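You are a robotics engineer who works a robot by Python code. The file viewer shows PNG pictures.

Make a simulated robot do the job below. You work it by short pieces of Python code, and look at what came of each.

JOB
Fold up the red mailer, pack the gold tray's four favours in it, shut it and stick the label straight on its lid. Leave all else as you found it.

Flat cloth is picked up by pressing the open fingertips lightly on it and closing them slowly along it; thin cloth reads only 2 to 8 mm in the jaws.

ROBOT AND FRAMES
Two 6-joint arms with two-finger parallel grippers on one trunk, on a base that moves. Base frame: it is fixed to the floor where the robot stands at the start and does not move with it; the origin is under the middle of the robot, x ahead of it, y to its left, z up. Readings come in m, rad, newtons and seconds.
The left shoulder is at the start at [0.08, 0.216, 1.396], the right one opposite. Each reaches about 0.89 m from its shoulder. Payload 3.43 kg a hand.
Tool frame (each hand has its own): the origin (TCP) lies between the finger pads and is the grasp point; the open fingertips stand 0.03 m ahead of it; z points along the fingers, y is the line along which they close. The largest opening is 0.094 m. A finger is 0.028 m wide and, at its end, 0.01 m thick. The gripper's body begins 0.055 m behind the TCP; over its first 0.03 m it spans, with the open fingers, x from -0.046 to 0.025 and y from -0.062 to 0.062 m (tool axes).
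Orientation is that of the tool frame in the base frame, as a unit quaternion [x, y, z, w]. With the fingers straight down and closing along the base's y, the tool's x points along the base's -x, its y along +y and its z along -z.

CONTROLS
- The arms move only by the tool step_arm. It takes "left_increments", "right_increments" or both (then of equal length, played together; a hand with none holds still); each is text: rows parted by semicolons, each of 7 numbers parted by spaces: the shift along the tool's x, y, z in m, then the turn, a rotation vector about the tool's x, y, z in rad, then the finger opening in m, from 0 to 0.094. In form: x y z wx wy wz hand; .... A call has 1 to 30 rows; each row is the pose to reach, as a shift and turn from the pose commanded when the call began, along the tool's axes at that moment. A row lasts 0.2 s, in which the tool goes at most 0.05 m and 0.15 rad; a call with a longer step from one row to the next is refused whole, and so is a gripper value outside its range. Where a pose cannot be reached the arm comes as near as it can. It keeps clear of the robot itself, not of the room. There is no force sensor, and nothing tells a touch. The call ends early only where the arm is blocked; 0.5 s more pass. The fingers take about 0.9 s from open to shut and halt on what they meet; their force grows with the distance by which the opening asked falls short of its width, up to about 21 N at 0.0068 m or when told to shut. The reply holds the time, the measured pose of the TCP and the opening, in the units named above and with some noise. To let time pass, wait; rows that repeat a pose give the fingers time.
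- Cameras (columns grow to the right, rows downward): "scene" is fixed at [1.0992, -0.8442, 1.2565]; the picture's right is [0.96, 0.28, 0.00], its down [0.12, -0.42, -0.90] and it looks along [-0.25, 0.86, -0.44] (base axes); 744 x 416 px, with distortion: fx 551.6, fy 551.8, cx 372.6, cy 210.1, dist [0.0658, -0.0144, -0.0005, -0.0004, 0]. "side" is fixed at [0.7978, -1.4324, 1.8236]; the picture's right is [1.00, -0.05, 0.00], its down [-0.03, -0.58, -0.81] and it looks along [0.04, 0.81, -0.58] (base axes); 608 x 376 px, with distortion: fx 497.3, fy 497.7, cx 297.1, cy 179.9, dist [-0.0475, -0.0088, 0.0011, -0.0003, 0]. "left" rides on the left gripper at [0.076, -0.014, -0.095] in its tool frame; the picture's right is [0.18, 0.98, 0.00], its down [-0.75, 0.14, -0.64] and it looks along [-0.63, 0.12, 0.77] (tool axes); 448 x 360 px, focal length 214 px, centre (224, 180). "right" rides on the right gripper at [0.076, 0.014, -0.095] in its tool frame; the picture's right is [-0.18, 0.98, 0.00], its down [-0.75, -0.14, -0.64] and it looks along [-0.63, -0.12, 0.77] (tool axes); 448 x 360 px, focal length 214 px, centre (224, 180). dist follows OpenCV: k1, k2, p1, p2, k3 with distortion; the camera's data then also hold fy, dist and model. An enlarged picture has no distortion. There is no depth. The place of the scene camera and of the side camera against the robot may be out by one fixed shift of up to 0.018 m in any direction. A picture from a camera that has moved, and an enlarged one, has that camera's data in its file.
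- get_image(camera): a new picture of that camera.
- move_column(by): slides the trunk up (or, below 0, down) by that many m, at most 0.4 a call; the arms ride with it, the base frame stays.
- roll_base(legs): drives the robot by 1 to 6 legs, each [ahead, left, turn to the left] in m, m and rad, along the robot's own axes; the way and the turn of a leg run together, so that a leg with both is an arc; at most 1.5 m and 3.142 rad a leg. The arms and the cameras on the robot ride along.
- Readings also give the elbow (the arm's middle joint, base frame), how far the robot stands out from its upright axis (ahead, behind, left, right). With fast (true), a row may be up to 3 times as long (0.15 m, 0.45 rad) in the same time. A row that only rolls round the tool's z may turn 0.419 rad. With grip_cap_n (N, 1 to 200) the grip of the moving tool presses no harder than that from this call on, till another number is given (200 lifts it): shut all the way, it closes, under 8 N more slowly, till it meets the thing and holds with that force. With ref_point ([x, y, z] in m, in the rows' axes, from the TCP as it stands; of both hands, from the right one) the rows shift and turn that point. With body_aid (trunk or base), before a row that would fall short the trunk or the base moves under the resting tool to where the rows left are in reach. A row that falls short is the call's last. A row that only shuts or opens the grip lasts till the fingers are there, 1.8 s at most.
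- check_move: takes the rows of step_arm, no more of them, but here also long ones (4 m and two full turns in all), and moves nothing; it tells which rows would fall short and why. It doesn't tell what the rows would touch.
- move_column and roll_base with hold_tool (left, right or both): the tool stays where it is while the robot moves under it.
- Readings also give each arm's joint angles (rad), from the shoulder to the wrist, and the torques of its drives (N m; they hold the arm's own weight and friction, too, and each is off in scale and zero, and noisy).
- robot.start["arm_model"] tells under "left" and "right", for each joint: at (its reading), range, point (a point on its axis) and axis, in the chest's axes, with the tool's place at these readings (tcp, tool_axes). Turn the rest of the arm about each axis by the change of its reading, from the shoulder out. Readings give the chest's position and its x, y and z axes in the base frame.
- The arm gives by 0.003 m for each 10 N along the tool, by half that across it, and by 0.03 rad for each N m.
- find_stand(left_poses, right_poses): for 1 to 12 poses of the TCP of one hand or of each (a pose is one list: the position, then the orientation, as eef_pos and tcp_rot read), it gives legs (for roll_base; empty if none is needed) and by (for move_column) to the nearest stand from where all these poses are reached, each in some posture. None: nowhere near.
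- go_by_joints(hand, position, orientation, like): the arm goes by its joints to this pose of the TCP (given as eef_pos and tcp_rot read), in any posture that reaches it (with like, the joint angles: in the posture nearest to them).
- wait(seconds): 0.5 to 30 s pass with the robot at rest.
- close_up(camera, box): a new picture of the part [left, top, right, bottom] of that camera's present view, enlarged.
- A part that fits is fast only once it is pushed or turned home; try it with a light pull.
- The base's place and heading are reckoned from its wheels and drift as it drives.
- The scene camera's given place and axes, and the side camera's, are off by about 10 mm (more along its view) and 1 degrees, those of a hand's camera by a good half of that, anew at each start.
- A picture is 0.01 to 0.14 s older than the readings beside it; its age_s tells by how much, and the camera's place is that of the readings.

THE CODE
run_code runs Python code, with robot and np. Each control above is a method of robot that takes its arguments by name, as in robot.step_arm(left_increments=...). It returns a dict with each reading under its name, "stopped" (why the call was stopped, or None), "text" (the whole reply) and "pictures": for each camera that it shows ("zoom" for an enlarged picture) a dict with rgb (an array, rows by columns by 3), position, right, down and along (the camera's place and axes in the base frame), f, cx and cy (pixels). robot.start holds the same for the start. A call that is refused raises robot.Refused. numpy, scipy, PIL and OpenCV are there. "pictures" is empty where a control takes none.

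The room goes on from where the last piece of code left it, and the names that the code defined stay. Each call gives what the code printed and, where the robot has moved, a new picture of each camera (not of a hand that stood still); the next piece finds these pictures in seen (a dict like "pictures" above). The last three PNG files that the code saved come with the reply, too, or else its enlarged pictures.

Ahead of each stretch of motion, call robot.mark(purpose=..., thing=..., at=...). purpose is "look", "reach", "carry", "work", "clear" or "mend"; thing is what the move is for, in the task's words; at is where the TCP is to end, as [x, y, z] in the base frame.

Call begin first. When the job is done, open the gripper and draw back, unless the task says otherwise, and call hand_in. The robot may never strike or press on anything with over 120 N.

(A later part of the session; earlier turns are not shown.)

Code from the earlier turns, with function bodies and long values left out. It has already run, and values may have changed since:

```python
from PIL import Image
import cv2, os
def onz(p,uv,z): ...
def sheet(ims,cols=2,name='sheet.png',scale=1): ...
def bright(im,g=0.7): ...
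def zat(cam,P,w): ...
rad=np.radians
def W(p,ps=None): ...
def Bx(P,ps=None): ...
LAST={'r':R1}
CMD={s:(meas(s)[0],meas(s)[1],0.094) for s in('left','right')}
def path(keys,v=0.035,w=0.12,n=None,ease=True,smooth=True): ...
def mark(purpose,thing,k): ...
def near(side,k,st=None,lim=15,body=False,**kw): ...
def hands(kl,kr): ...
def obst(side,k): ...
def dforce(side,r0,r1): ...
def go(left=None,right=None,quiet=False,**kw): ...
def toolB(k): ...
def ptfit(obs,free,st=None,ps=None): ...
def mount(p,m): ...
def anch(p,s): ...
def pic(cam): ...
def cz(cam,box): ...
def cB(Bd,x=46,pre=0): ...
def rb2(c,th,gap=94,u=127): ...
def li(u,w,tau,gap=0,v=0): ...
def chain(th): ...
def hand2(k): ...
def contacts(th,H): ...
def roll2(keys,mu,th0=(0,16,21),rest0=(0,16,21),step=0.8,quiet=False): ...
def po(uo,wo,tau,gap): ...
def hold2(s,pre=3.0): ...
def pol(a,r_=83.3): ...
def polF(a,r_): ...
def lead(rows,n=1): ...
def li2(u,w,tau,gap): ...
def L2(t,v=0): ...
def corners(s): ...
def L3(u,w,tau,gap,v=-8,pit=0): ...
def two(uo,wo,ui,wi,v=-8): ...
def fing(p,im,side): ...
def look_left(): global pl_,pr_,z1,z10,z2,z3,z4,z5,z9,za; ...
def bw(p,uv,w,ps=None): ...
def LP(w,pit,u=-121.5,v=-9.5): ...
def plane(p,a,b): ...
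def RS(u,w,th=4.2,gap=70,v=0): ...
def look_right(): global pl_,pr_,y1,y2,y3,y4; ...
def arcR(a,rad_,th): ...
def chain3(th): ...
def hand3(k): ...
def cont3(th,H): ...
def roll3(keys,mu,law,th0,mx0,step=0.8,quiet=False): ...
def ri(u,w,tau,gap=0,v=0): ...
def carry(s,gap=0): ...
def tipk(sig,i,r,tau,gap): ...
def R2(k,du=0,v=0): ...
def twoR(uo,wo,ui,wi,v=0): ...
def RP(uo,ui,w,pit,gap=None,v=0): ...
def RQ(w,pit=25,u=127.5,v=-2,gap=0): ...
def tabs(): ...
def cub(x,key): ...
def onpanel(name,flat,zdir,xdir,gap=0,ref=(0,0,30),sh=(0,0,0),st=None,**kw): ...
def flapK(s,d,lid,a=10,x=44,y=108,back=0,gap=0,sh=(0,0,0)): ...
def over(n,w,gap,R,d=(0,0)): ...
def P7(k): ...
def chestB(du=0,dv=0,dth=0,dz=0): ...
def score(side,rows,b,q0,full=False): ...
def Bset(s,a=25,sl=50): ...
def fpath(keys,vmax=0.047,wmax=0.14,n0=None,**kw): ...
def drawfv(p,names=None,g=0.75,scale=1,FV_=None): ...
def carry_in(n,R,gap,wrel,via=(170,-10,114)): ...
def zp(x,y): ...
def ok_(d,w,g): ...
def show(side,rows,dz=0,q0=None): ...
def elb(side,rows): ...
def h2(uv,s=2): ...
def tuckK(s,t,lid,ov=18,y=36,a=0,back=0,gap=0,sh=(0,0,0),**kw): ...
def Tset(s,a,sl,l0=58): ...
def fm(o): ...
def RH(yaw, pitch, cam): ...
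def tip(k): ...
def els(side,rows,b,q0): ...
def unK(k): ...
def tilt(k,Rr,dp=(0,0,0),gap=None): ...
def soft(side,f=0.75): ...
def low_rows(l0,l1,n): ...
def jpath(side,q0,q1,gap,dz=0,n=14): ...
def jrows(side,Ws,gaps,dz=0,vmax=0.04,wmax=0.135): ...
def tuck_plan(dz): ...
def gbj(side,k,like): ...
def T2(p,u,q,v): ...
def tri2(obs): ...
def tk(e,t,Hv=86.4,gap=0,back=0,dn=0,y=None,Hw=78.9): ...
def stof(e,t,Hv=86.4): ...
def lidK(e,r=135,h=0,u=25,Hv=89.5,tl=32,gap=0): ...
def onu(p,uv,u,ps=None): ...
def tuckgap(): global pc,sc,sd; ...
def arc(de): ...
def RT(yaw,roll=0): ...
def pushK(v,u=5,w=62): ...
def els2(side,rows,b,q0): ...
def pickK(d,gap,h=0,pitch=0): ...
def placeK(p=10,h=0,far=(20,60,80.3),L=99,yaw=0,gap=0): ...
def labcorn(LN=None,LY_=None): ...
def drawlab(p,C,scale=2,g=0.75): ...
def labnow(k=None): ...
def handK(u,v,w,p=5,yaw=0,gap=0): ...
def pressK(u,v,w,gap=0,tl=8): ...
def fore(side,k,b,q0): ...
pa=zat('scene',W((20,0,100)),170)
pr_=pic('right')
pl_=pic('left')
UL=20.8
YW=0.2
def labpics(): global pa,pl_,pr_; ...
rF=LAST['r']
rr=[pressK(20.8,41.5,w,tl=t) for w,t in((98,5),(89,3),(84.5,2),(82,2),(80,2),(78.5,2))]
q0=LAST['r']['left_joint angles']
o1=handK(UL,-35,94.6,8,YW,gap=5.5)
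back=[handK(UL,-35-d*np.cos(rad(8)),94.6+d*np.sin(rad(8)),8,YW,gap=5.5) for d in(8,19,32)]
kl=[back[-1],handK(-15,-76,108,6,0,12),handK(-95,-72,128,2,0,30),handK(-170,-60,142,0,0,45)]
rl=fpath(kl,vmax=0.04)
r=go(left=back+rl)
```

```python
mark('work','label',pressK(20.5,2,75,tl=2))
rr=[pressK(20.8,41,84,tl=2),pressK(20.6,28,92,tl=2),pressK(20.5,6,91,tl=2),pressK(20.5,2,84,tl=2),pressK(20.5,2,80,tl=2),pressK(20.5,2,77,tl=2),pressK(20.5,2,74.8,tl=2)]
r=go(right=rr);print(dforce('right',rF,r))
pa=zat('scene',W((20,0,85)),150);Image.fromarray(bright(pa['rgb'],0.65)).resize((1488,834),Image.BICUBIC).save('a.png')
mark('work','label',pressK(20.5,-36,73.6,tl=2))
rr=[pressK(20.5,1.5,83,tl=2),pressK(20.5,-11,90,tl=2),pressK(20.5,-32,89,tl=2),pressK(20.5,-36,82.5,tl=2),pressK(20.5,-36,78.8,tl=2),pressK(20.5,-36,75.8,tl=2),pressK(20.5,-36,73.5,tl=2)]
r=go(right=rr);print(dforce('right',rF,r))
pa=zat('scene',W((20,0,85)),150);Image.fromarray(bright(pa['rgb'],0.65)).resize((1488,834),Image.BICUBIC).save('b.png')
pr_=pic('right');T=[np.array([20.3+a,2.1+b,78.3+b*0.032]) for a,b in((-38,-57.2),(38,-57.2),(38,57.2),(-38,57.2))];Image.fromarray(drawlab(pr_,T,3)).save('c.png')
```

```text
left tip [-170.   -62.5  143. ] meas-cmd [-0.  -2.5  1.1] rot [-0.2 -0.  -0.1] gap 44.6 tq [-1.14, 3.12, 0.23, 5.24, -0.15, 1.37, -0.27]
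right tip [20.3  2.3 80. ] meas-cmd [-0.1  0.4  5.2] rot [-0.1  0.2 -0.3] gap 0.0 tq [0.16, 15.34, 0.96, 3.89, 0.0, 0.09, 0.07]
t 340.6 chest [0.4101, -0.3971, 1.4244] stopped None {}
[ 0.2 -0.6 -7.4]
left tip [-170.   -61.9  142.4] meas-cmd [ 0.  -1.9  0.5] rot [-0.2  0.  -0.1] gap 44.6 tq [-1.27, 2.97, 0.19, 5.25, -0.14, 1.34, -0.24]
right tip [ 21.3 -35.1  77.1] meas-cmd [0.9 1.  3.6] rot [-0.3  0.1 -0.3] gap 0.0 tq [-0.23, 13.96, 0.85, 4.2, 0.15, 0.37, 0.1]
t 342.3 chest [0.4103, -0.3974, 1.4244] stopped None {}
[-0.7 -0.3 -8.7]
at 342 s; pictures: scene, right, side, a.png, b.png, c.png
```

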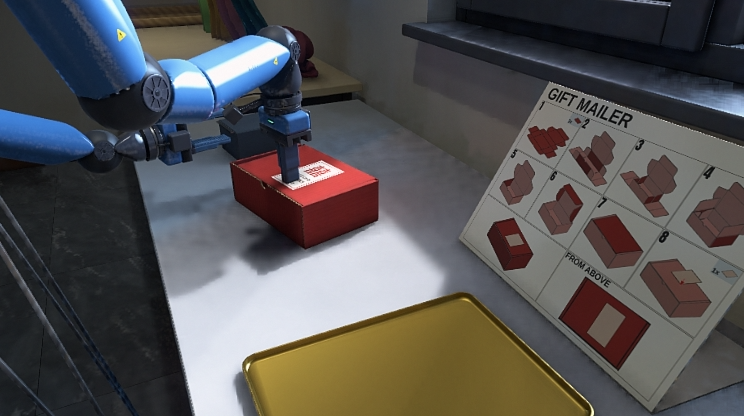

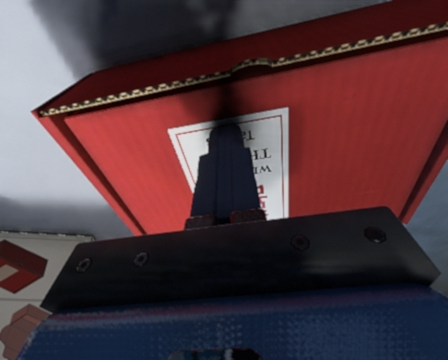

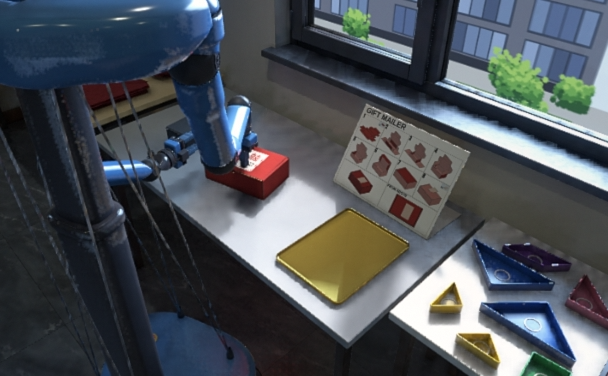

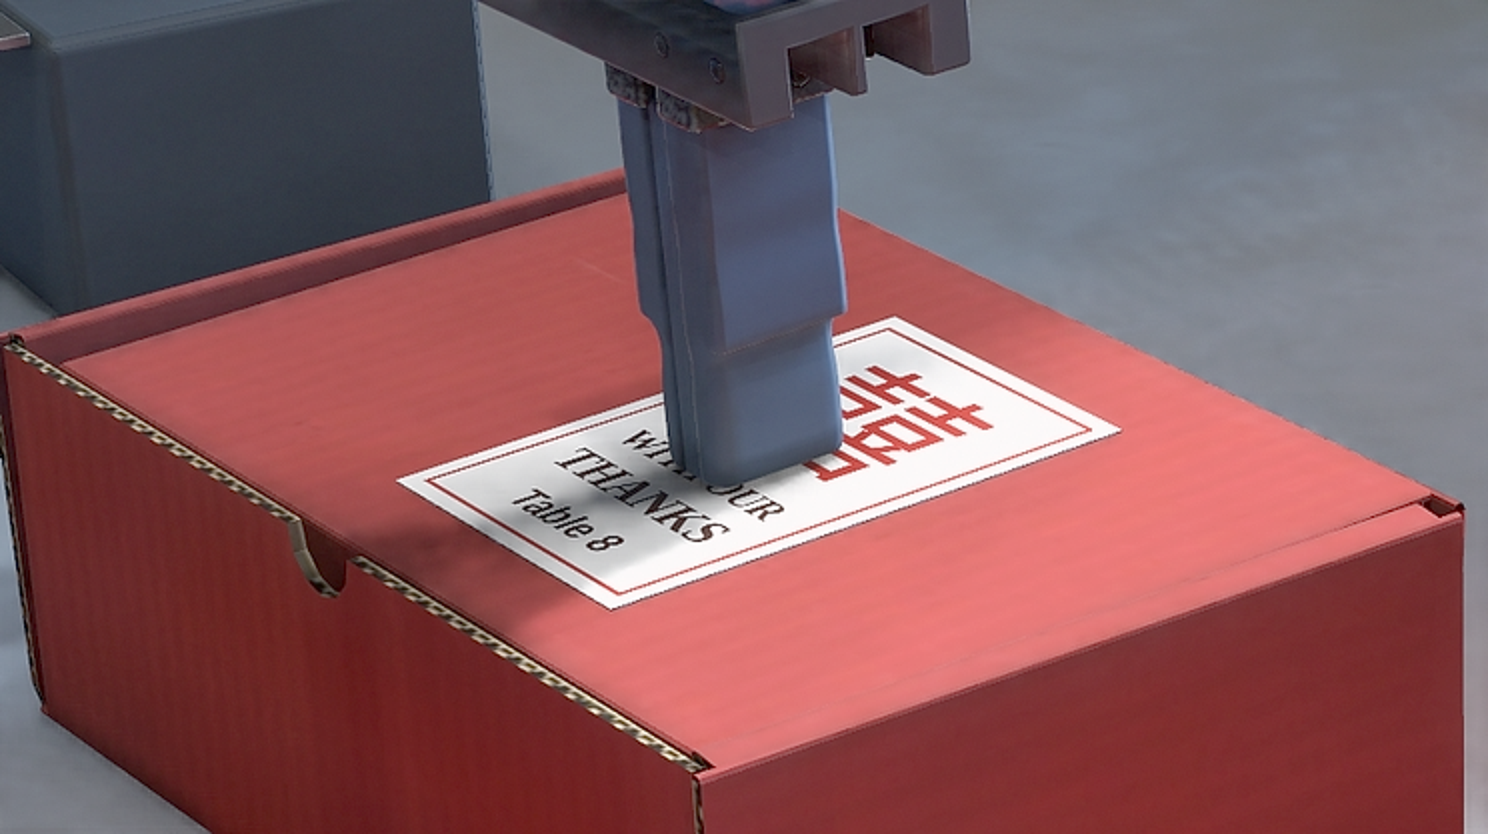

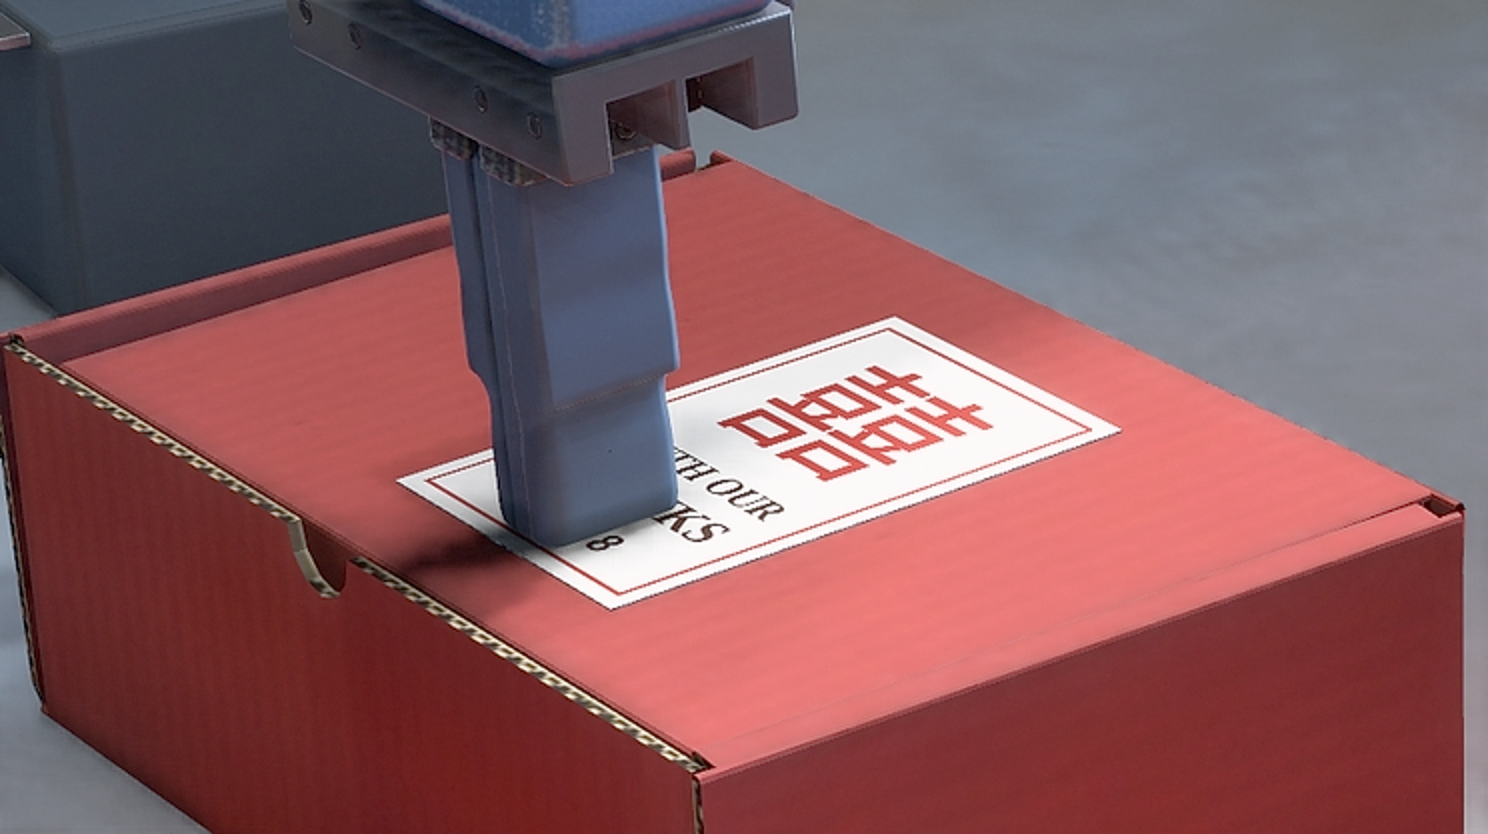

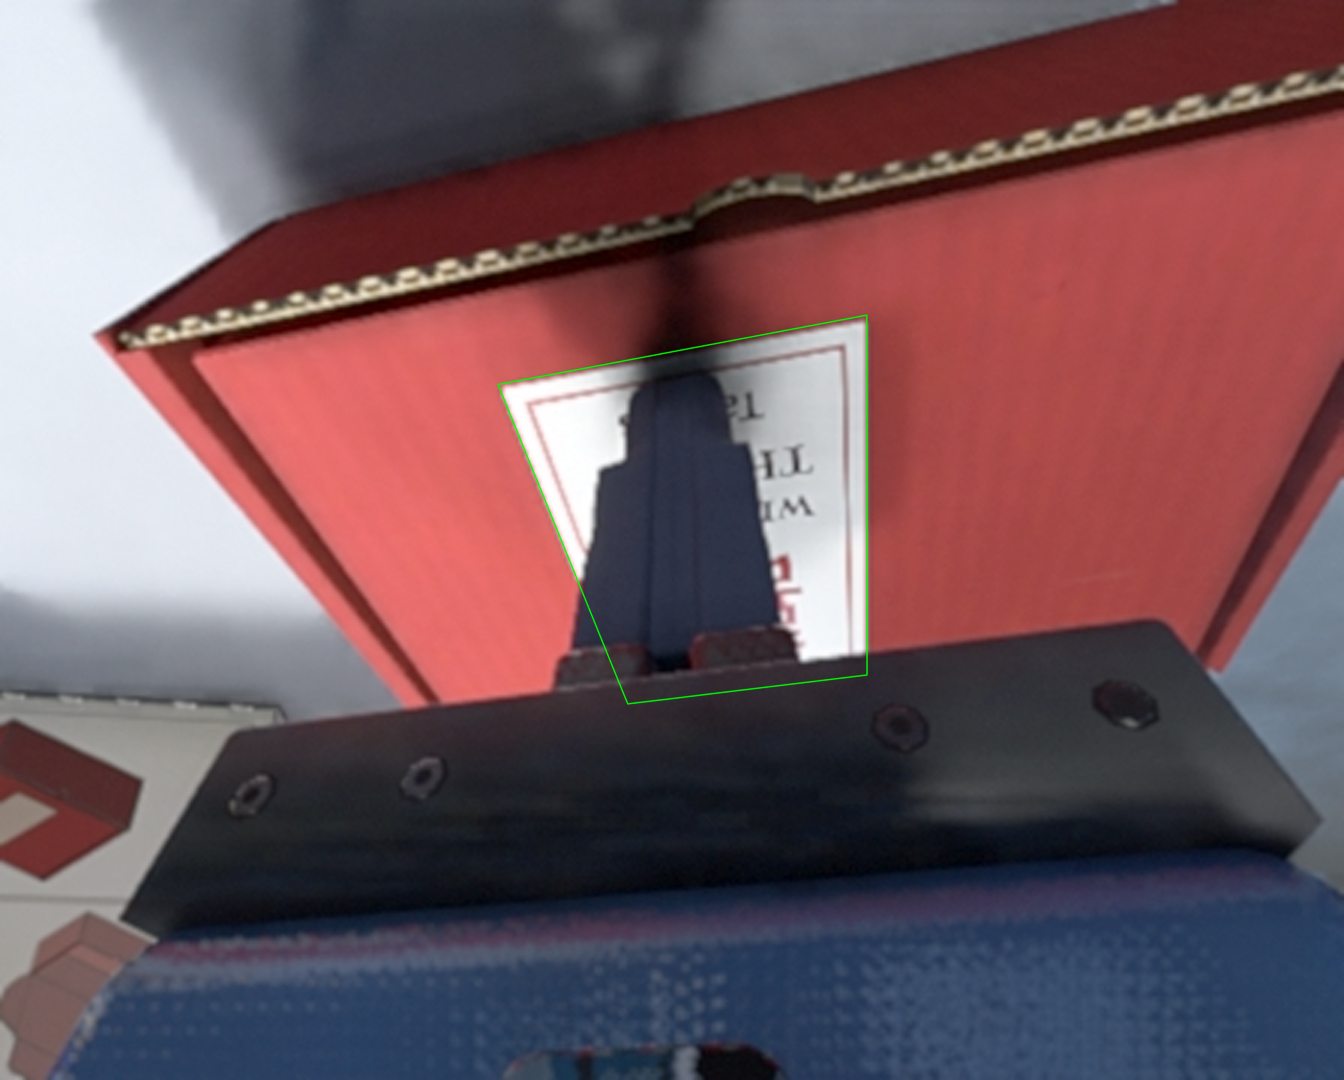

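```python
before=pa
mark('work','label',pressK(20.5,-30,75.4,tl=2))
r=go(right=[pressK(20.5,-36,75.2,tl=2),pressK(20.5,-33.5,75.3,tl=2),pressK(20.5,-31,75.4,tl=2),pressK(20.5,-29,75.4,tl=2)]);print(dforce('right',rF,r))
pa=zat('scene',W((20,0,85)),150)
A=cv2.resize(bright(before['rgb'],.65),None,fx=2,fy=2,interpolation=cv2.INTER_CUBIC);B_2=cv2.resize(bright(pa['rgb'],.65),None,fx=2,fy=2,interpolation=cv2.INTER_CUBIC)
Image.fromarray(B_2).save('a.png');Image.fromarray(np.clip(128+3*(B_2.astype(int)-A),0,255).astype(np.uint8)).save('b.png')
```

```text
left tip [-170.   -62.2  142.5] meas-cmd [-0.1 -2.2  0.6] rot [-0.2 -0.  -0.1] gap 44.6 tq [-0.94, 2.51, 0.54, 5.18, -0.12, 1.35, -0.24]
right tip [ 21.7 -28.8  77.5] meas-cmd [1.2 0.4 2.1] rot [-0.3  0.  -0.3] gap 0.0 tq [0.95, 15.84, 1.09, 4.3, -0.53, 0.75, 0.04]
t 343.4 chest [0.4087, -0.3965, 1.4231] stopped None {}
[ 0.8  2.6 -8.8]
at 343 s; pictures: scene, right, side, a.png, b.png
```

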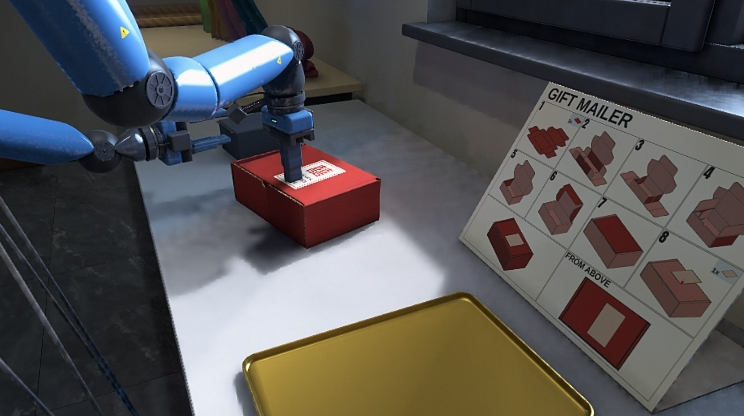

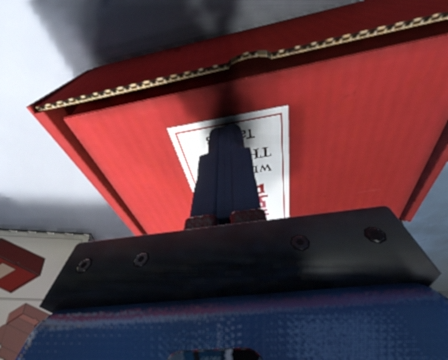

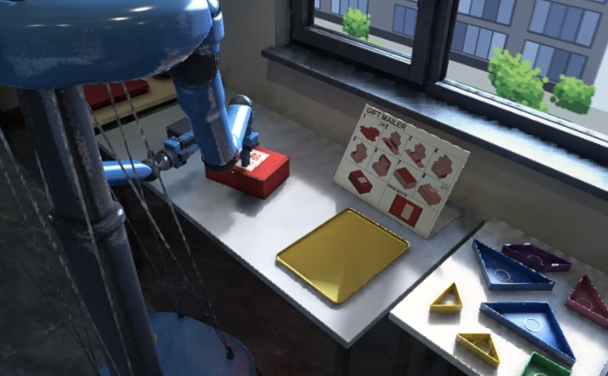

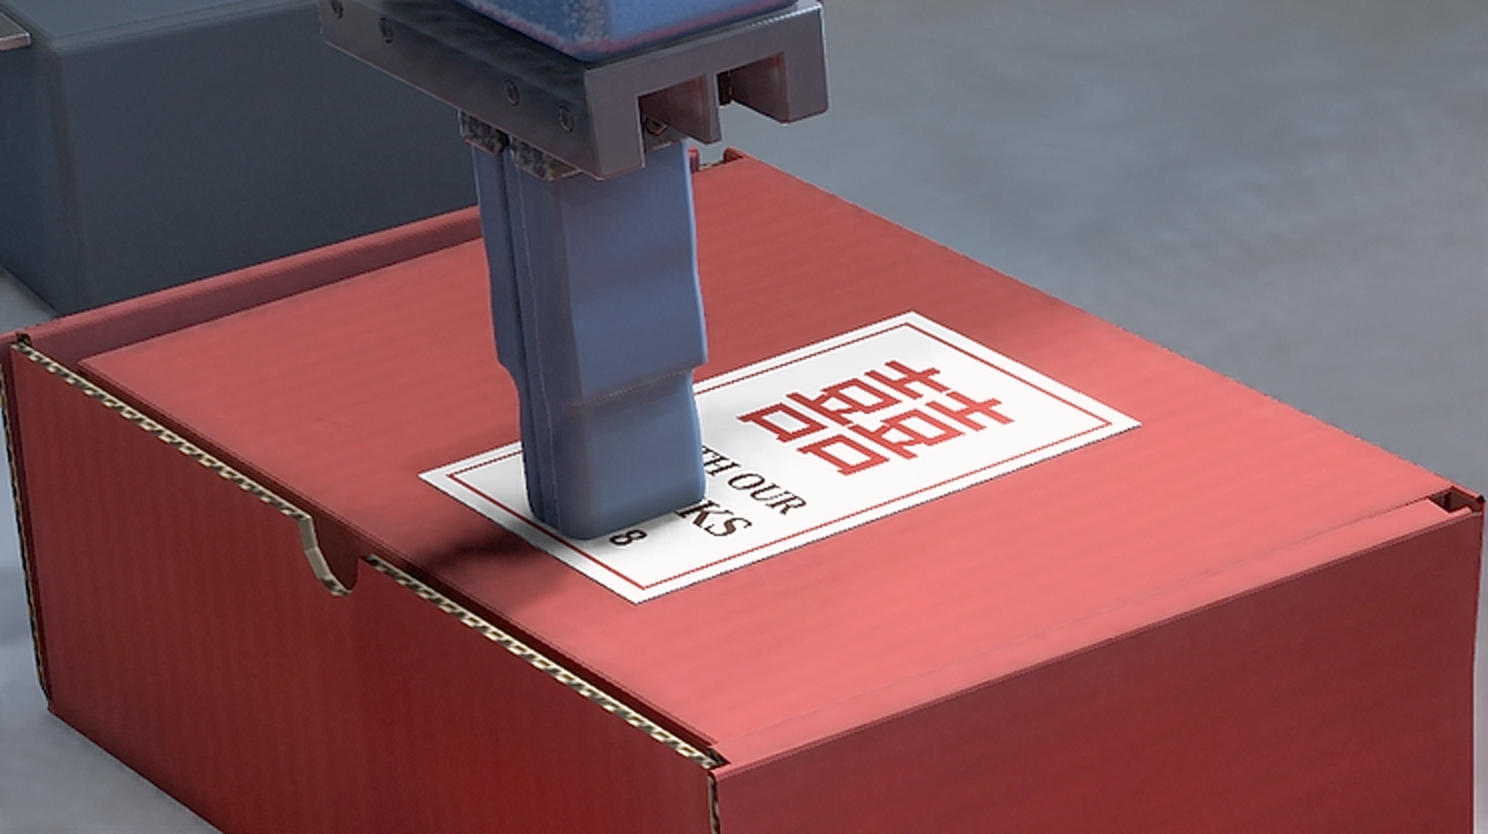

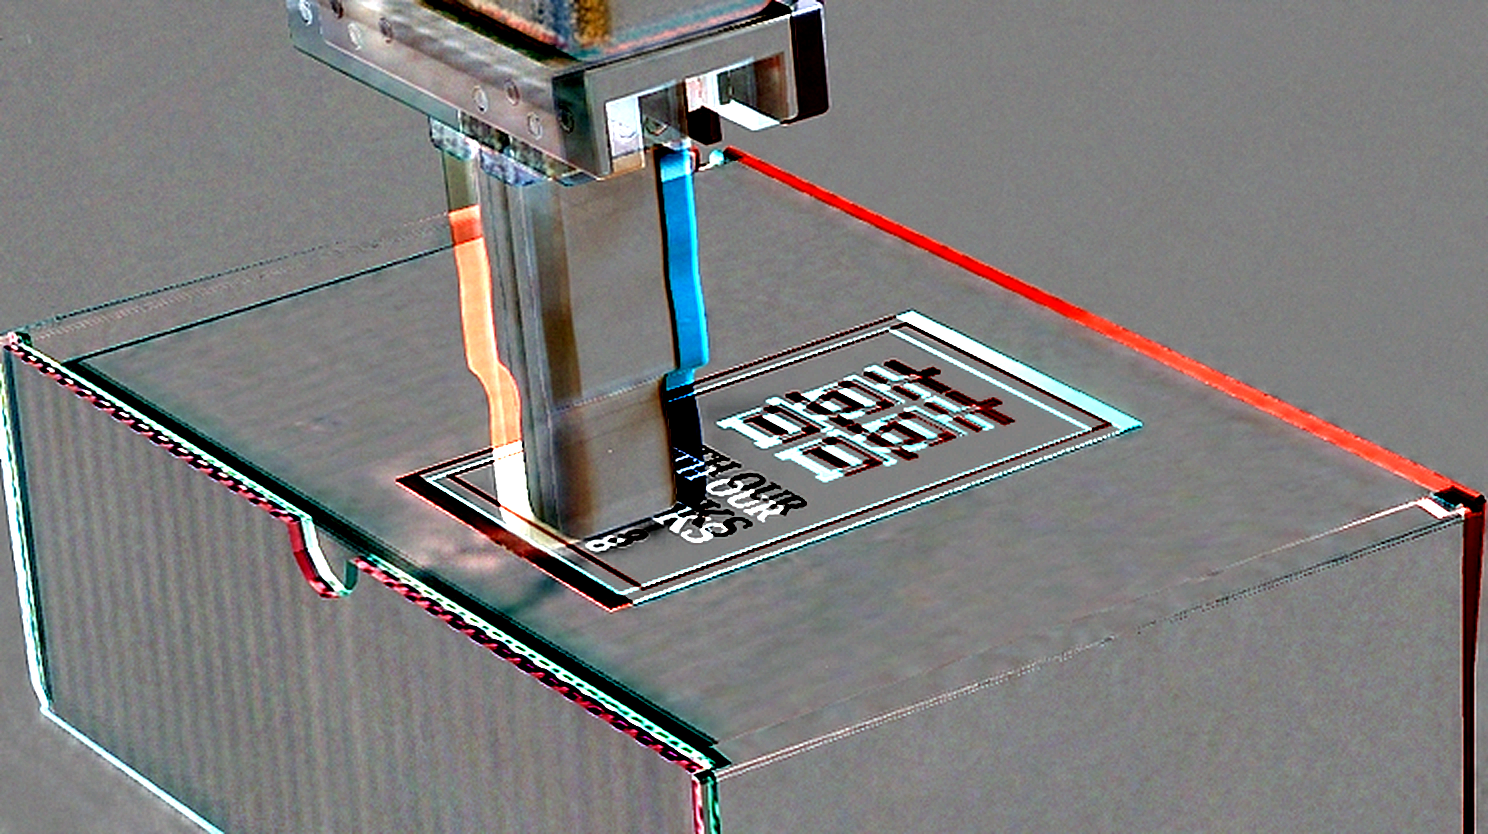

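```python
before2=pa
rr=[pressK(20.5,v,w,tl=2) for v,w in((-31.5,75.4),(-34,75.6),(-36.5,75.9),(-39,76.1),(-41.5,76.3),(-43,76.5))]
mark('work','label',rr[-1])
r=go(right=rr);print(dforce('right',rF,r))
pa=zat('scene',W((20,0,85)),150)
def shifts(p0,p1,pts,w=11):
    out={}
    g0=cv2.cvtColor(p0['rgb'],cv2.COLOR_RGB2GRAY);g1=cv2.cvtColor(p1['rgb'],cv2.COLOR_RGB2GRAY)
    for n,(uv,h) in pts.items():
        a=np.float32([[h2(uv)]]);b,s,e=cv2.calcOpticalFlowPyrLK(g0,g1,a,None,winSize=(2*w+1,2*w+1),maxLevel=2)
        out[n]=(Bx(onz(p1,b[0,0],0.7627+h/1000))-Bx(onz(p0,a[0,0],0.7627+h/1000))).reshape(3)[:2].round(1).tolist()
    return out
PT={'label NR':((615,600),77),'label FR':((1110,430),80),'label FL':((895,323),80),'label NL':((405,480),77),'hinge R':((1440,503),80),'hinge L':((722,160),80),'crease L':((72,360),76),'box FR':((705,772),80),'notch':((330,585),72)}
print('drag  ',shifts(before,before2,PT));print('total ',shifts(before,pa,PT))
Image.fromarray(cv2.resize(bright(pa['rgb'],.65),None,fx=2,fy=2,interpolation=cv2.INTER_CUBIC)).save('a.png')
```

```text
left tip [-168.4  -60.3  141.9] meas-cmd [ 1.5 -0.3  0.1] rot [-0.3 -0.1 -0.3] gap 44.6 tq [-1.18, 2.7, 0.43, 5.16, -0.18, 1.32, -0.27]
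right tip [ 20.8 -42.9  76.8] meas-cmd [0.4 0.2 0.3] rot [-0.2  0.1 -0.3] gap 0.0 tq [-0.47, 12.85, 1.11, 4.84, 0.26, -0.28, 0.15]
t 345.0 chest [0.4103, -0.3972, 1.4242] stopped None {}
[ 0.3 -3.4 -5.3]
drag   {'label NR': [0.7, 4.7], 'label FR': [0.0, 4.6], 'label FL': [0.1, 4.3], 'label NL': [0.7, 4.3], 'hinge R': [-3.4, 19.3], 'hinge L': [-0.1, 3.5], 'crease L': [0.8, 1.5], 'box FR': [0.5, 2.8], 'notch': [0.6, 2.0]}
total  {'label NR': [0.4, 2.4], 'label FR': [0.3, 2.3], 'label FL': [0.2, 2.3], 'label NL': [0.3, 2.3], 'hinge R': [0.0, 1.0], 'hinge L': [-2.3, -6.1], 'crease L': [0.3, 0.7], 'box FR': [0.1, 0.9], 'notch': [0.1, 0.8]}
at 345 s; pictures: scene, right, side, a.png
```

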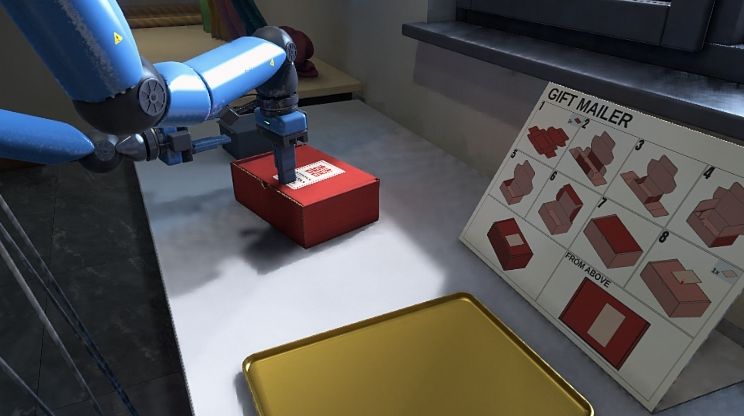

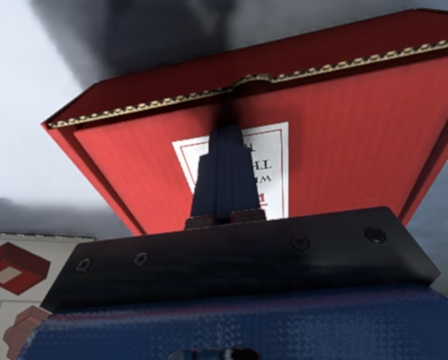

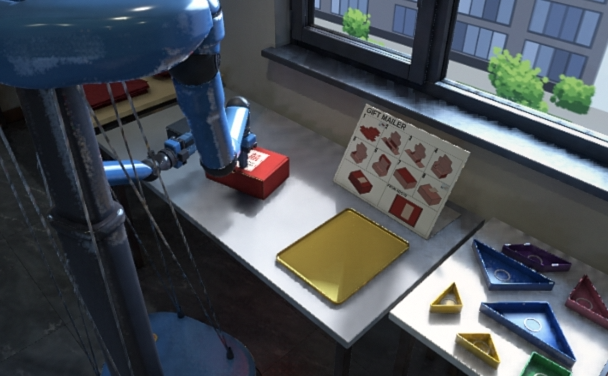

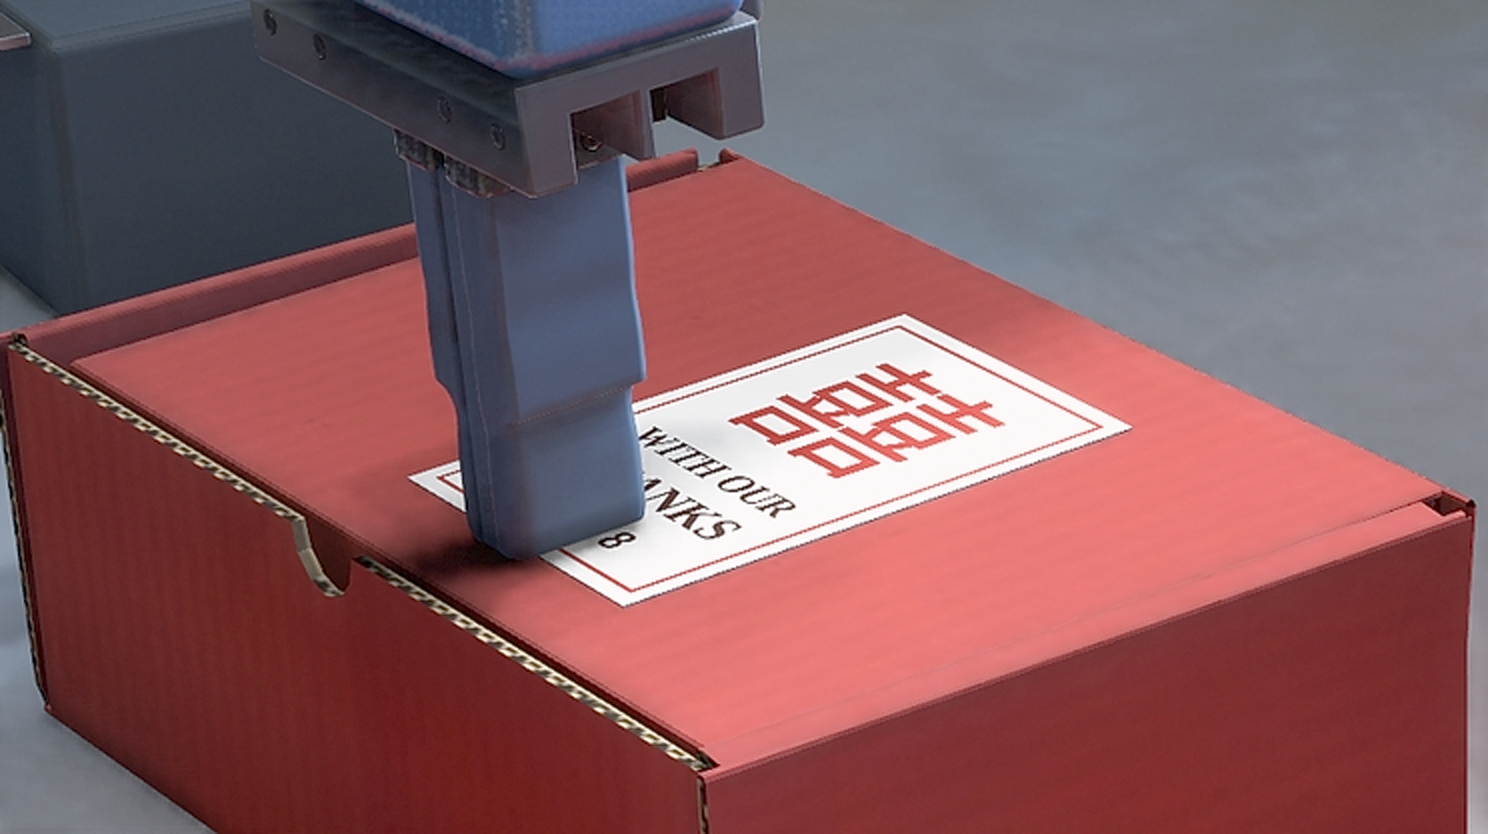

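```python
cr=CMD['right']
kr=[cr,pressK(21,-43,105,gap=4,tl=3),pressK(70,-45,160,gap=30,tl=10),pressK(150,-40,190,gap=55,tl=16)]
rr=fpath(kr,vmax=0.04);print(elb('right',rr)[0],fm(score('right',rr,(0,0,0,0),LAST['r']['right_joint angles'])))
mark('clear','red mailer',rr[-1])
r=go(right=rr)
LAST['r']=robot.wait(seconds=3)
pa=zat('scene',W((10,0,60)),200);Image.fromarray(cv2.resize(bright(pa['rgb'],.65),None,fx=2,fy=2,interpolation=cv2.INTER_CUBIC)).save('a.png')
pb=zat('side',W((10,0,60)),130);Image.fromarray(cv2.resize(bright(pb['rgb'],.65),None,fx=2,fy=2,interpolation=cv2.INTER_CUBIC)).save('b.png')
```

```text
[260, 256, 252, 250, 249, 249, 249] {'e': 0.0, 'm': 0.21, 'el': 249.0, 'wr': 462.0, 's6': 1.68, 'dq': 0.14}
left tip [-168.4  -60.   141.6] meas-cmd [ 1.5  0.  -0.2] rot [-0.3 -0.1 -0.3] gap 44.6 tq [-1.43, 2.34, 0.46, 5.57, -0.1, 1.26, -0.26]
right tip [148.6 -41.5 187.7] meas-cmd [-1.2 -1.4 -2.2] rot [-0.2  0.3  0.1] gap 54.7 tq [-0.19, 12.31, 0.95, 5.86, -0.15, 0.41, 0.14]
t 347.5 chest [0.4104, -0.3971, 1.4242] stopped None {}
at 351 s; pictures: scene, right, side, a.png, b.png
```

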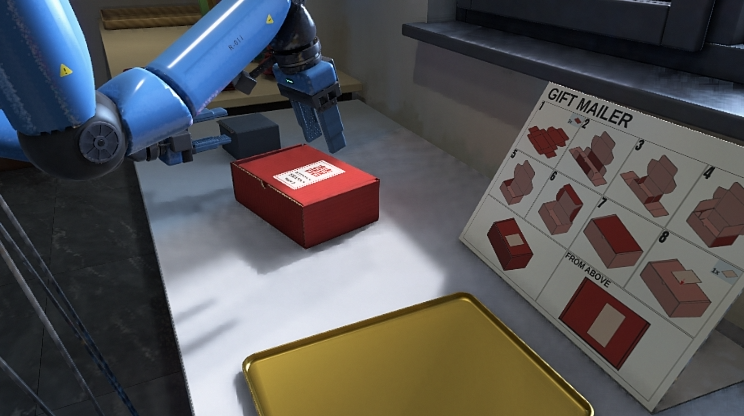

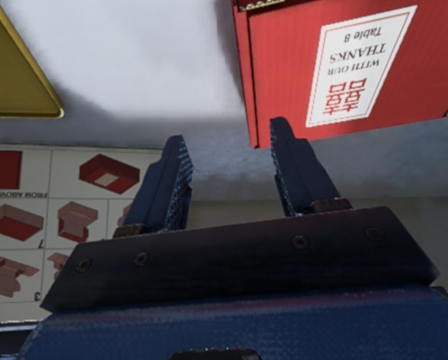

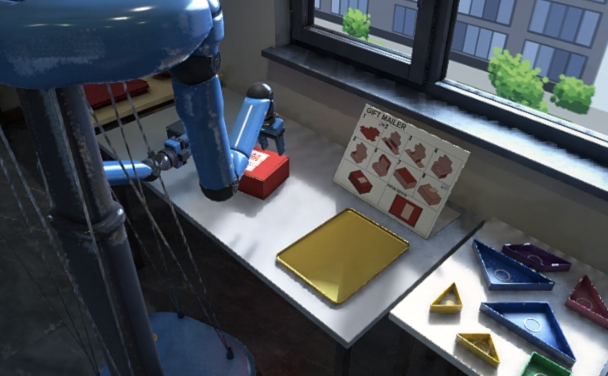

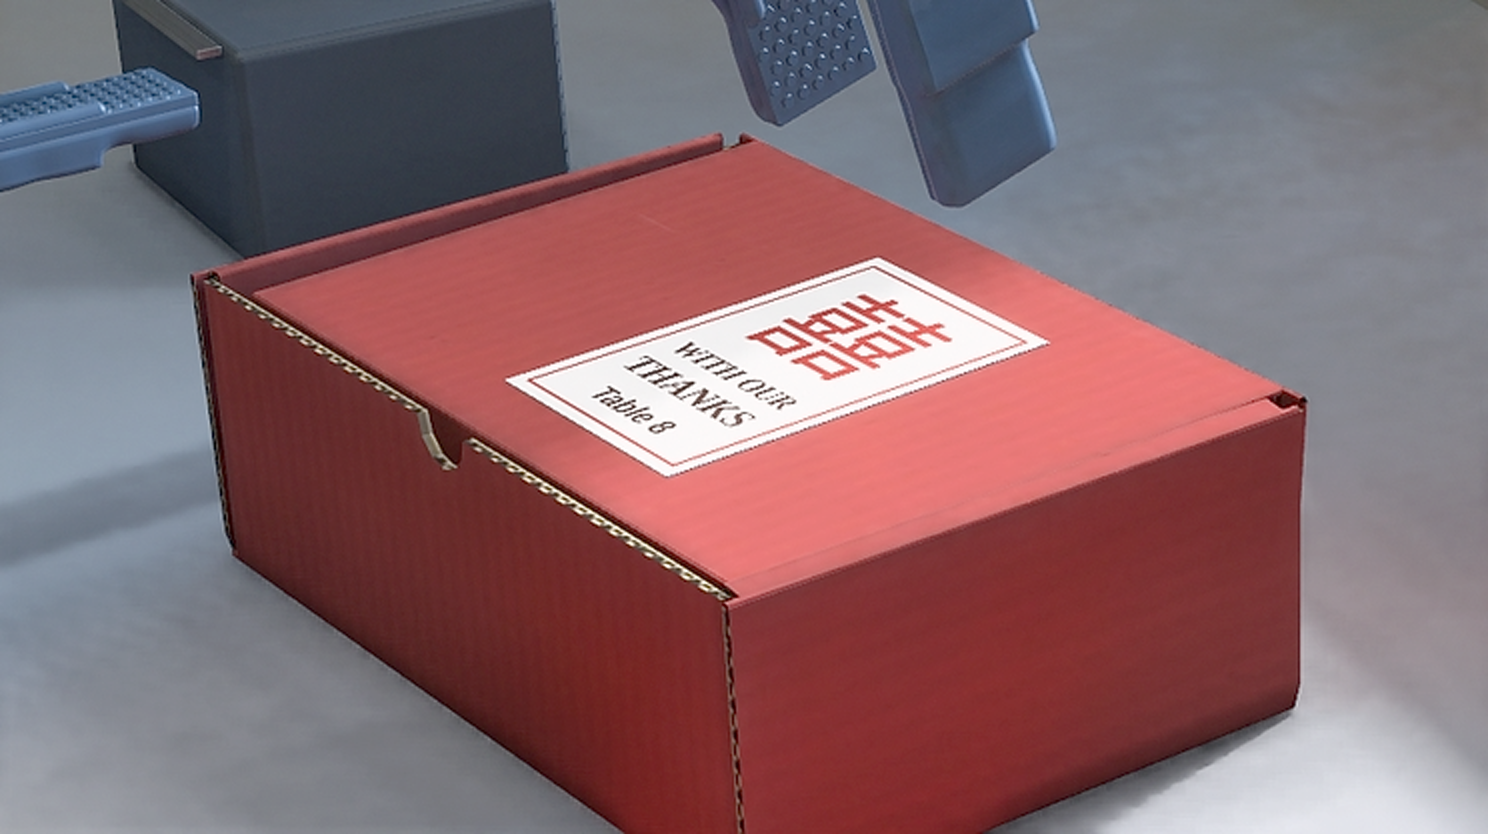

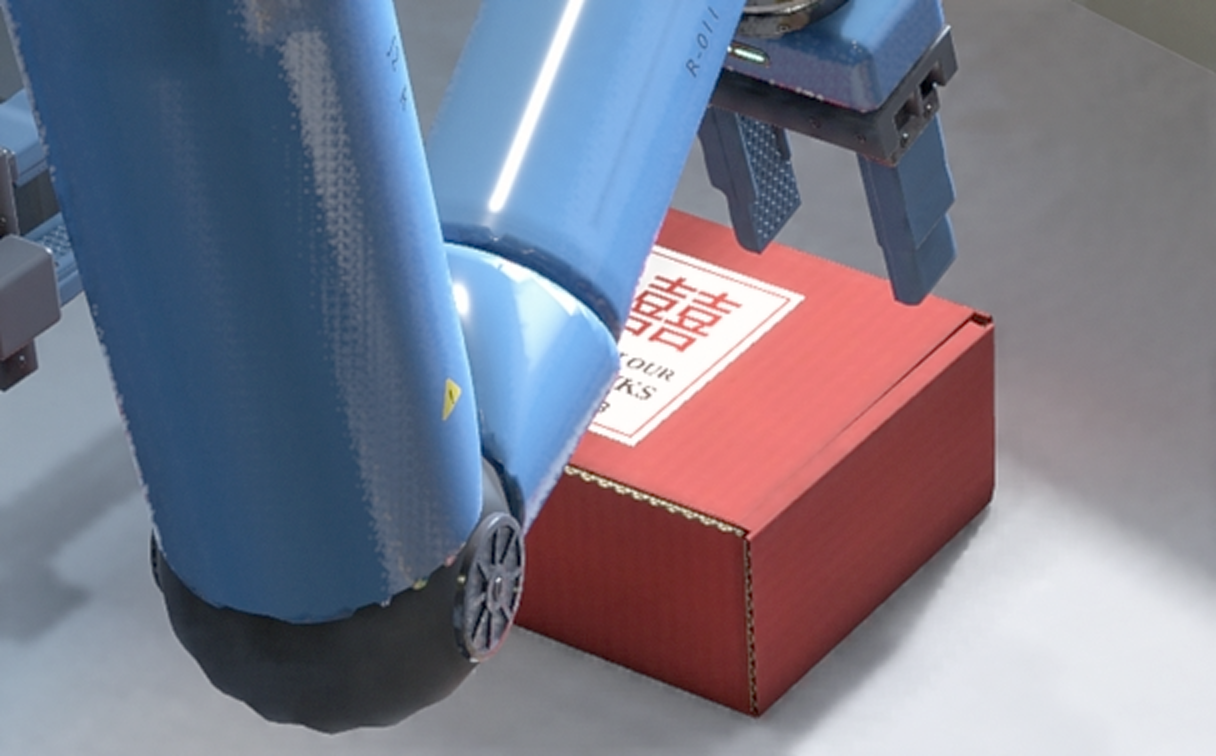

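```python
rl=fpath([CMD['left'],handK(-225,-75,190,0,0,60)],vmax=0.035)
print(fm(score('left',rl,(0,0,0,0),LAST['r']['left_joint angles'])),[fore('left',k,(0,0,0,0),LAST['r']['left_joint angles'])[0] for k in rl],near('left',rl[-1],lim=200).get('pL'),obst('left',rl[-1]))
mark('clear','red mailer',rl[-1])
r=go(left=rl)
pa=zat('scene',W((10,0,60)),200)
L=np.array([bw(pa,h2(uv),w)[0] for uv,w in(((504,380),77),((667,477),77),((1050,342),80.6),((880,257),80.6))]);print(L,L.mean(0))
Bq=np.array([bw(pa,h2(uv),81)[0] for uv in((191,273),(728,603),(1306,405),(721,134))]);print(Bq,Bq.mean(0))
an=lambda a,b:np.degrees(np.arctan2(b[0]-a[0],b[1]-a[1]))
print('label sides',an(L[0],L[3]).round(2),an(L[1],L[2]).round(2),'box sides',an(Bq[0],Bq[3]).round(2),an(Bq[1],Bq[2]).round(2),'offset',(L.mean(0)-Bq.mean(0)).round(1))
s0=robot.start['pictures'];n1=robot.get_image(camera='scene')['pictures']['scene'];n2=robot.get_image(camera='side')['pictures']['side']
sheet([bright(s0['scene']['rgb'],.75),bright(n1['rgb'],.75),bright(s0['side']['rgb'],.75),bright(n2['rgb'],.75)],2,'s.png',scale=1.25)
```

```text
{'e': 0.0, 'm': 0.74, 'el': 212.0, 'wr': 329.0, 's6': 0.32, 'dq': 0.33} [225, 218, 211] 107 (120, 556)
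left tip [-224.3  -76.7  188.7] meas-cmd [ 0.5 -1.7 -1.3] rot [-0.   0.3 -0.3] gap 60.1 tq [-1.55, 1.05, 0.51, 5.6, 0.29, 1.18, -0.3]
right tip [150.  -42.4 186.5] meas-cmd [ 0.1 -2.3 -3.4] rot [-0.3  0.2 -0.1] gap 54.7 tq [-0.08, 11.6, 0.87, 5.86, -0.07, 0.32, 0.09]
t 351.5 chest [0.4106, -0.3973, 1.4242] stopped None {}
[[-19.5 -51.9  77. ]
 [ 57.  -52.3  77. ]
 [ 57.9  61.8  80.6]
 [-18.1  62.6  80.6]] [19.325  5.05  78.8  ]
[[-127.9  -82.7   81. ]
 [ 130.2  -82.6   81. ]
 [ 131.2   84.7   81. ]
 [-125.4   82.3   81. ]] [ 2.025  0.425 81.   ]
label sides 0.7 0.45 box sides 0.87 0.34 offset [17.3  4.6 -2.2]
at 351 s; pictures: scene, left, side, s.png
```

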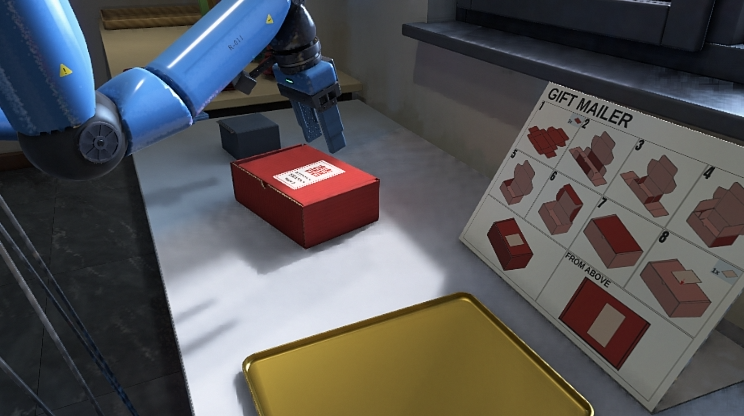

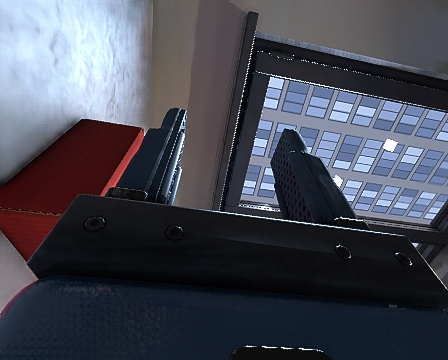

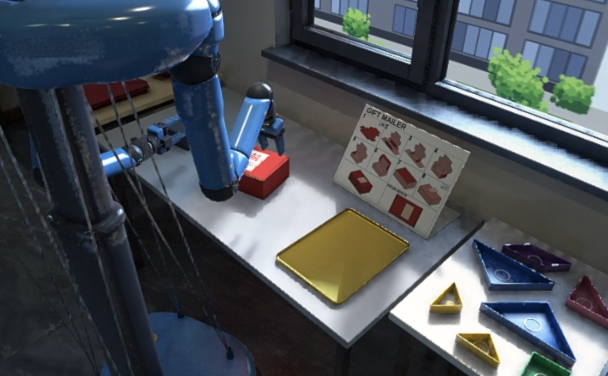

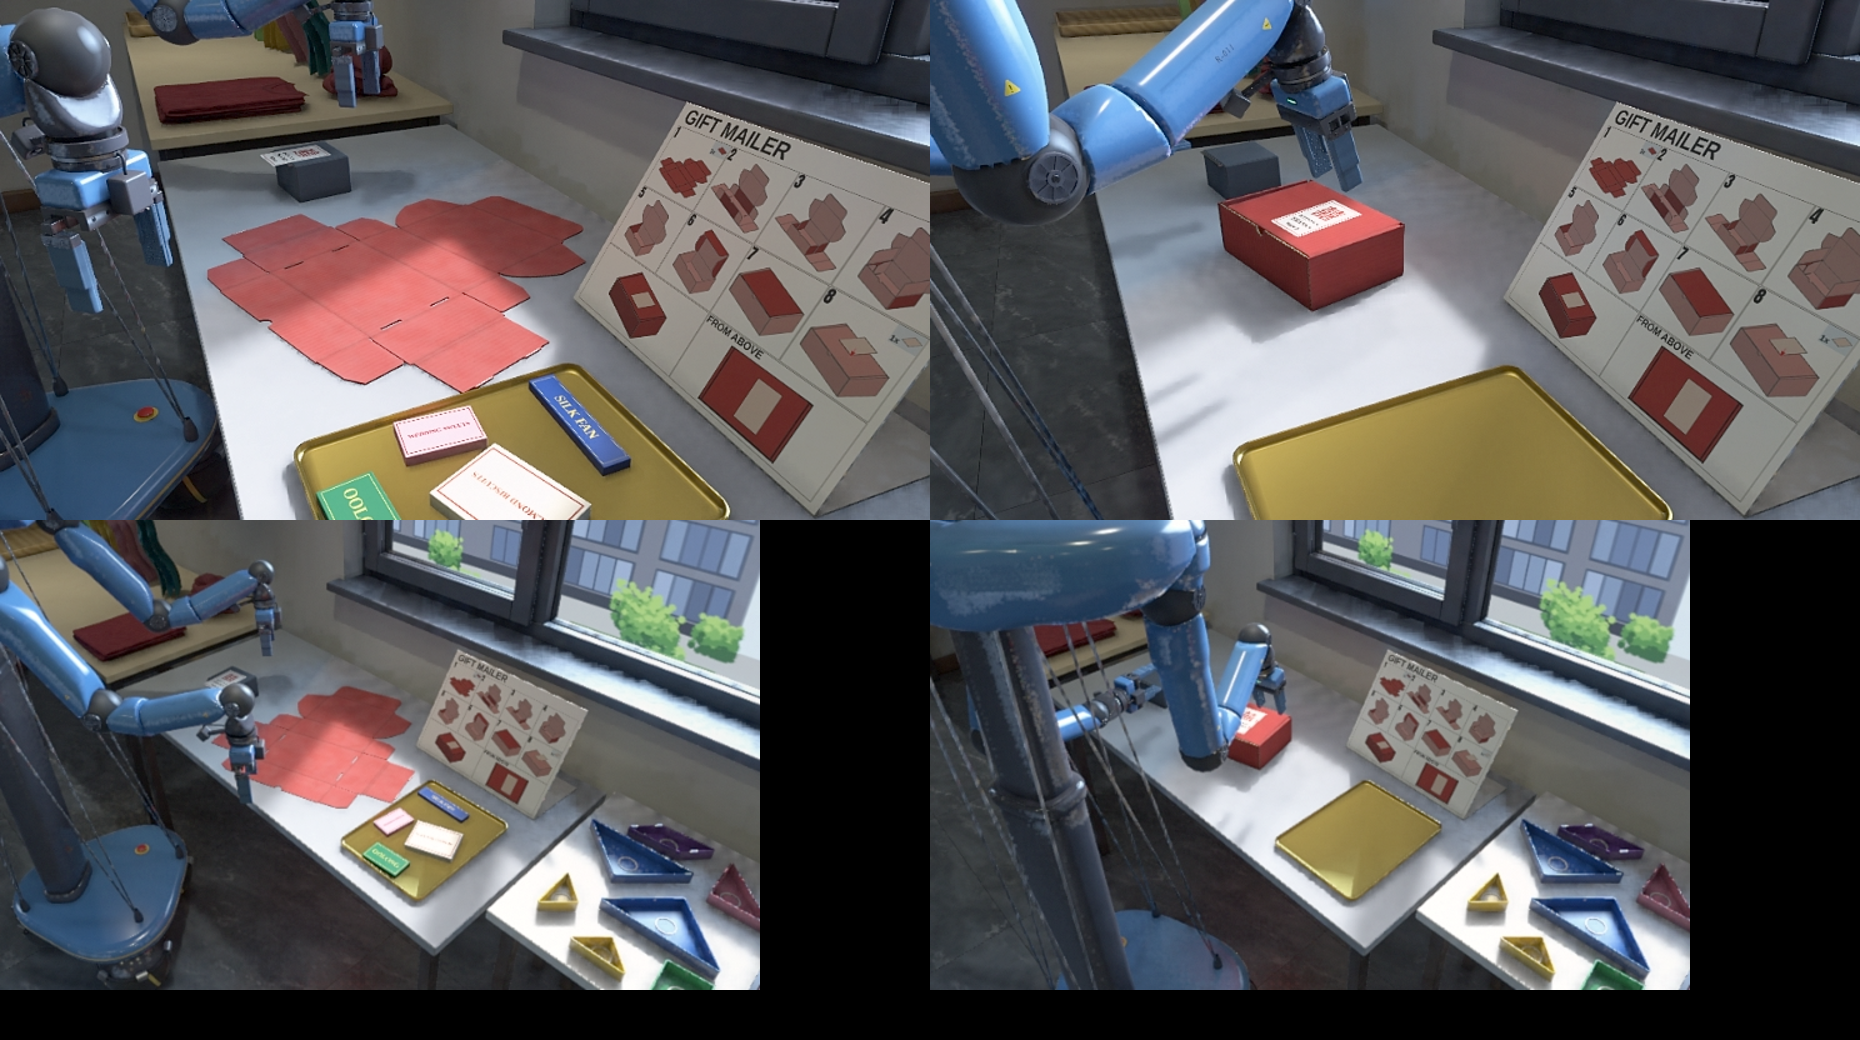

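Request:
hand_in()

```text
Handed in.
```

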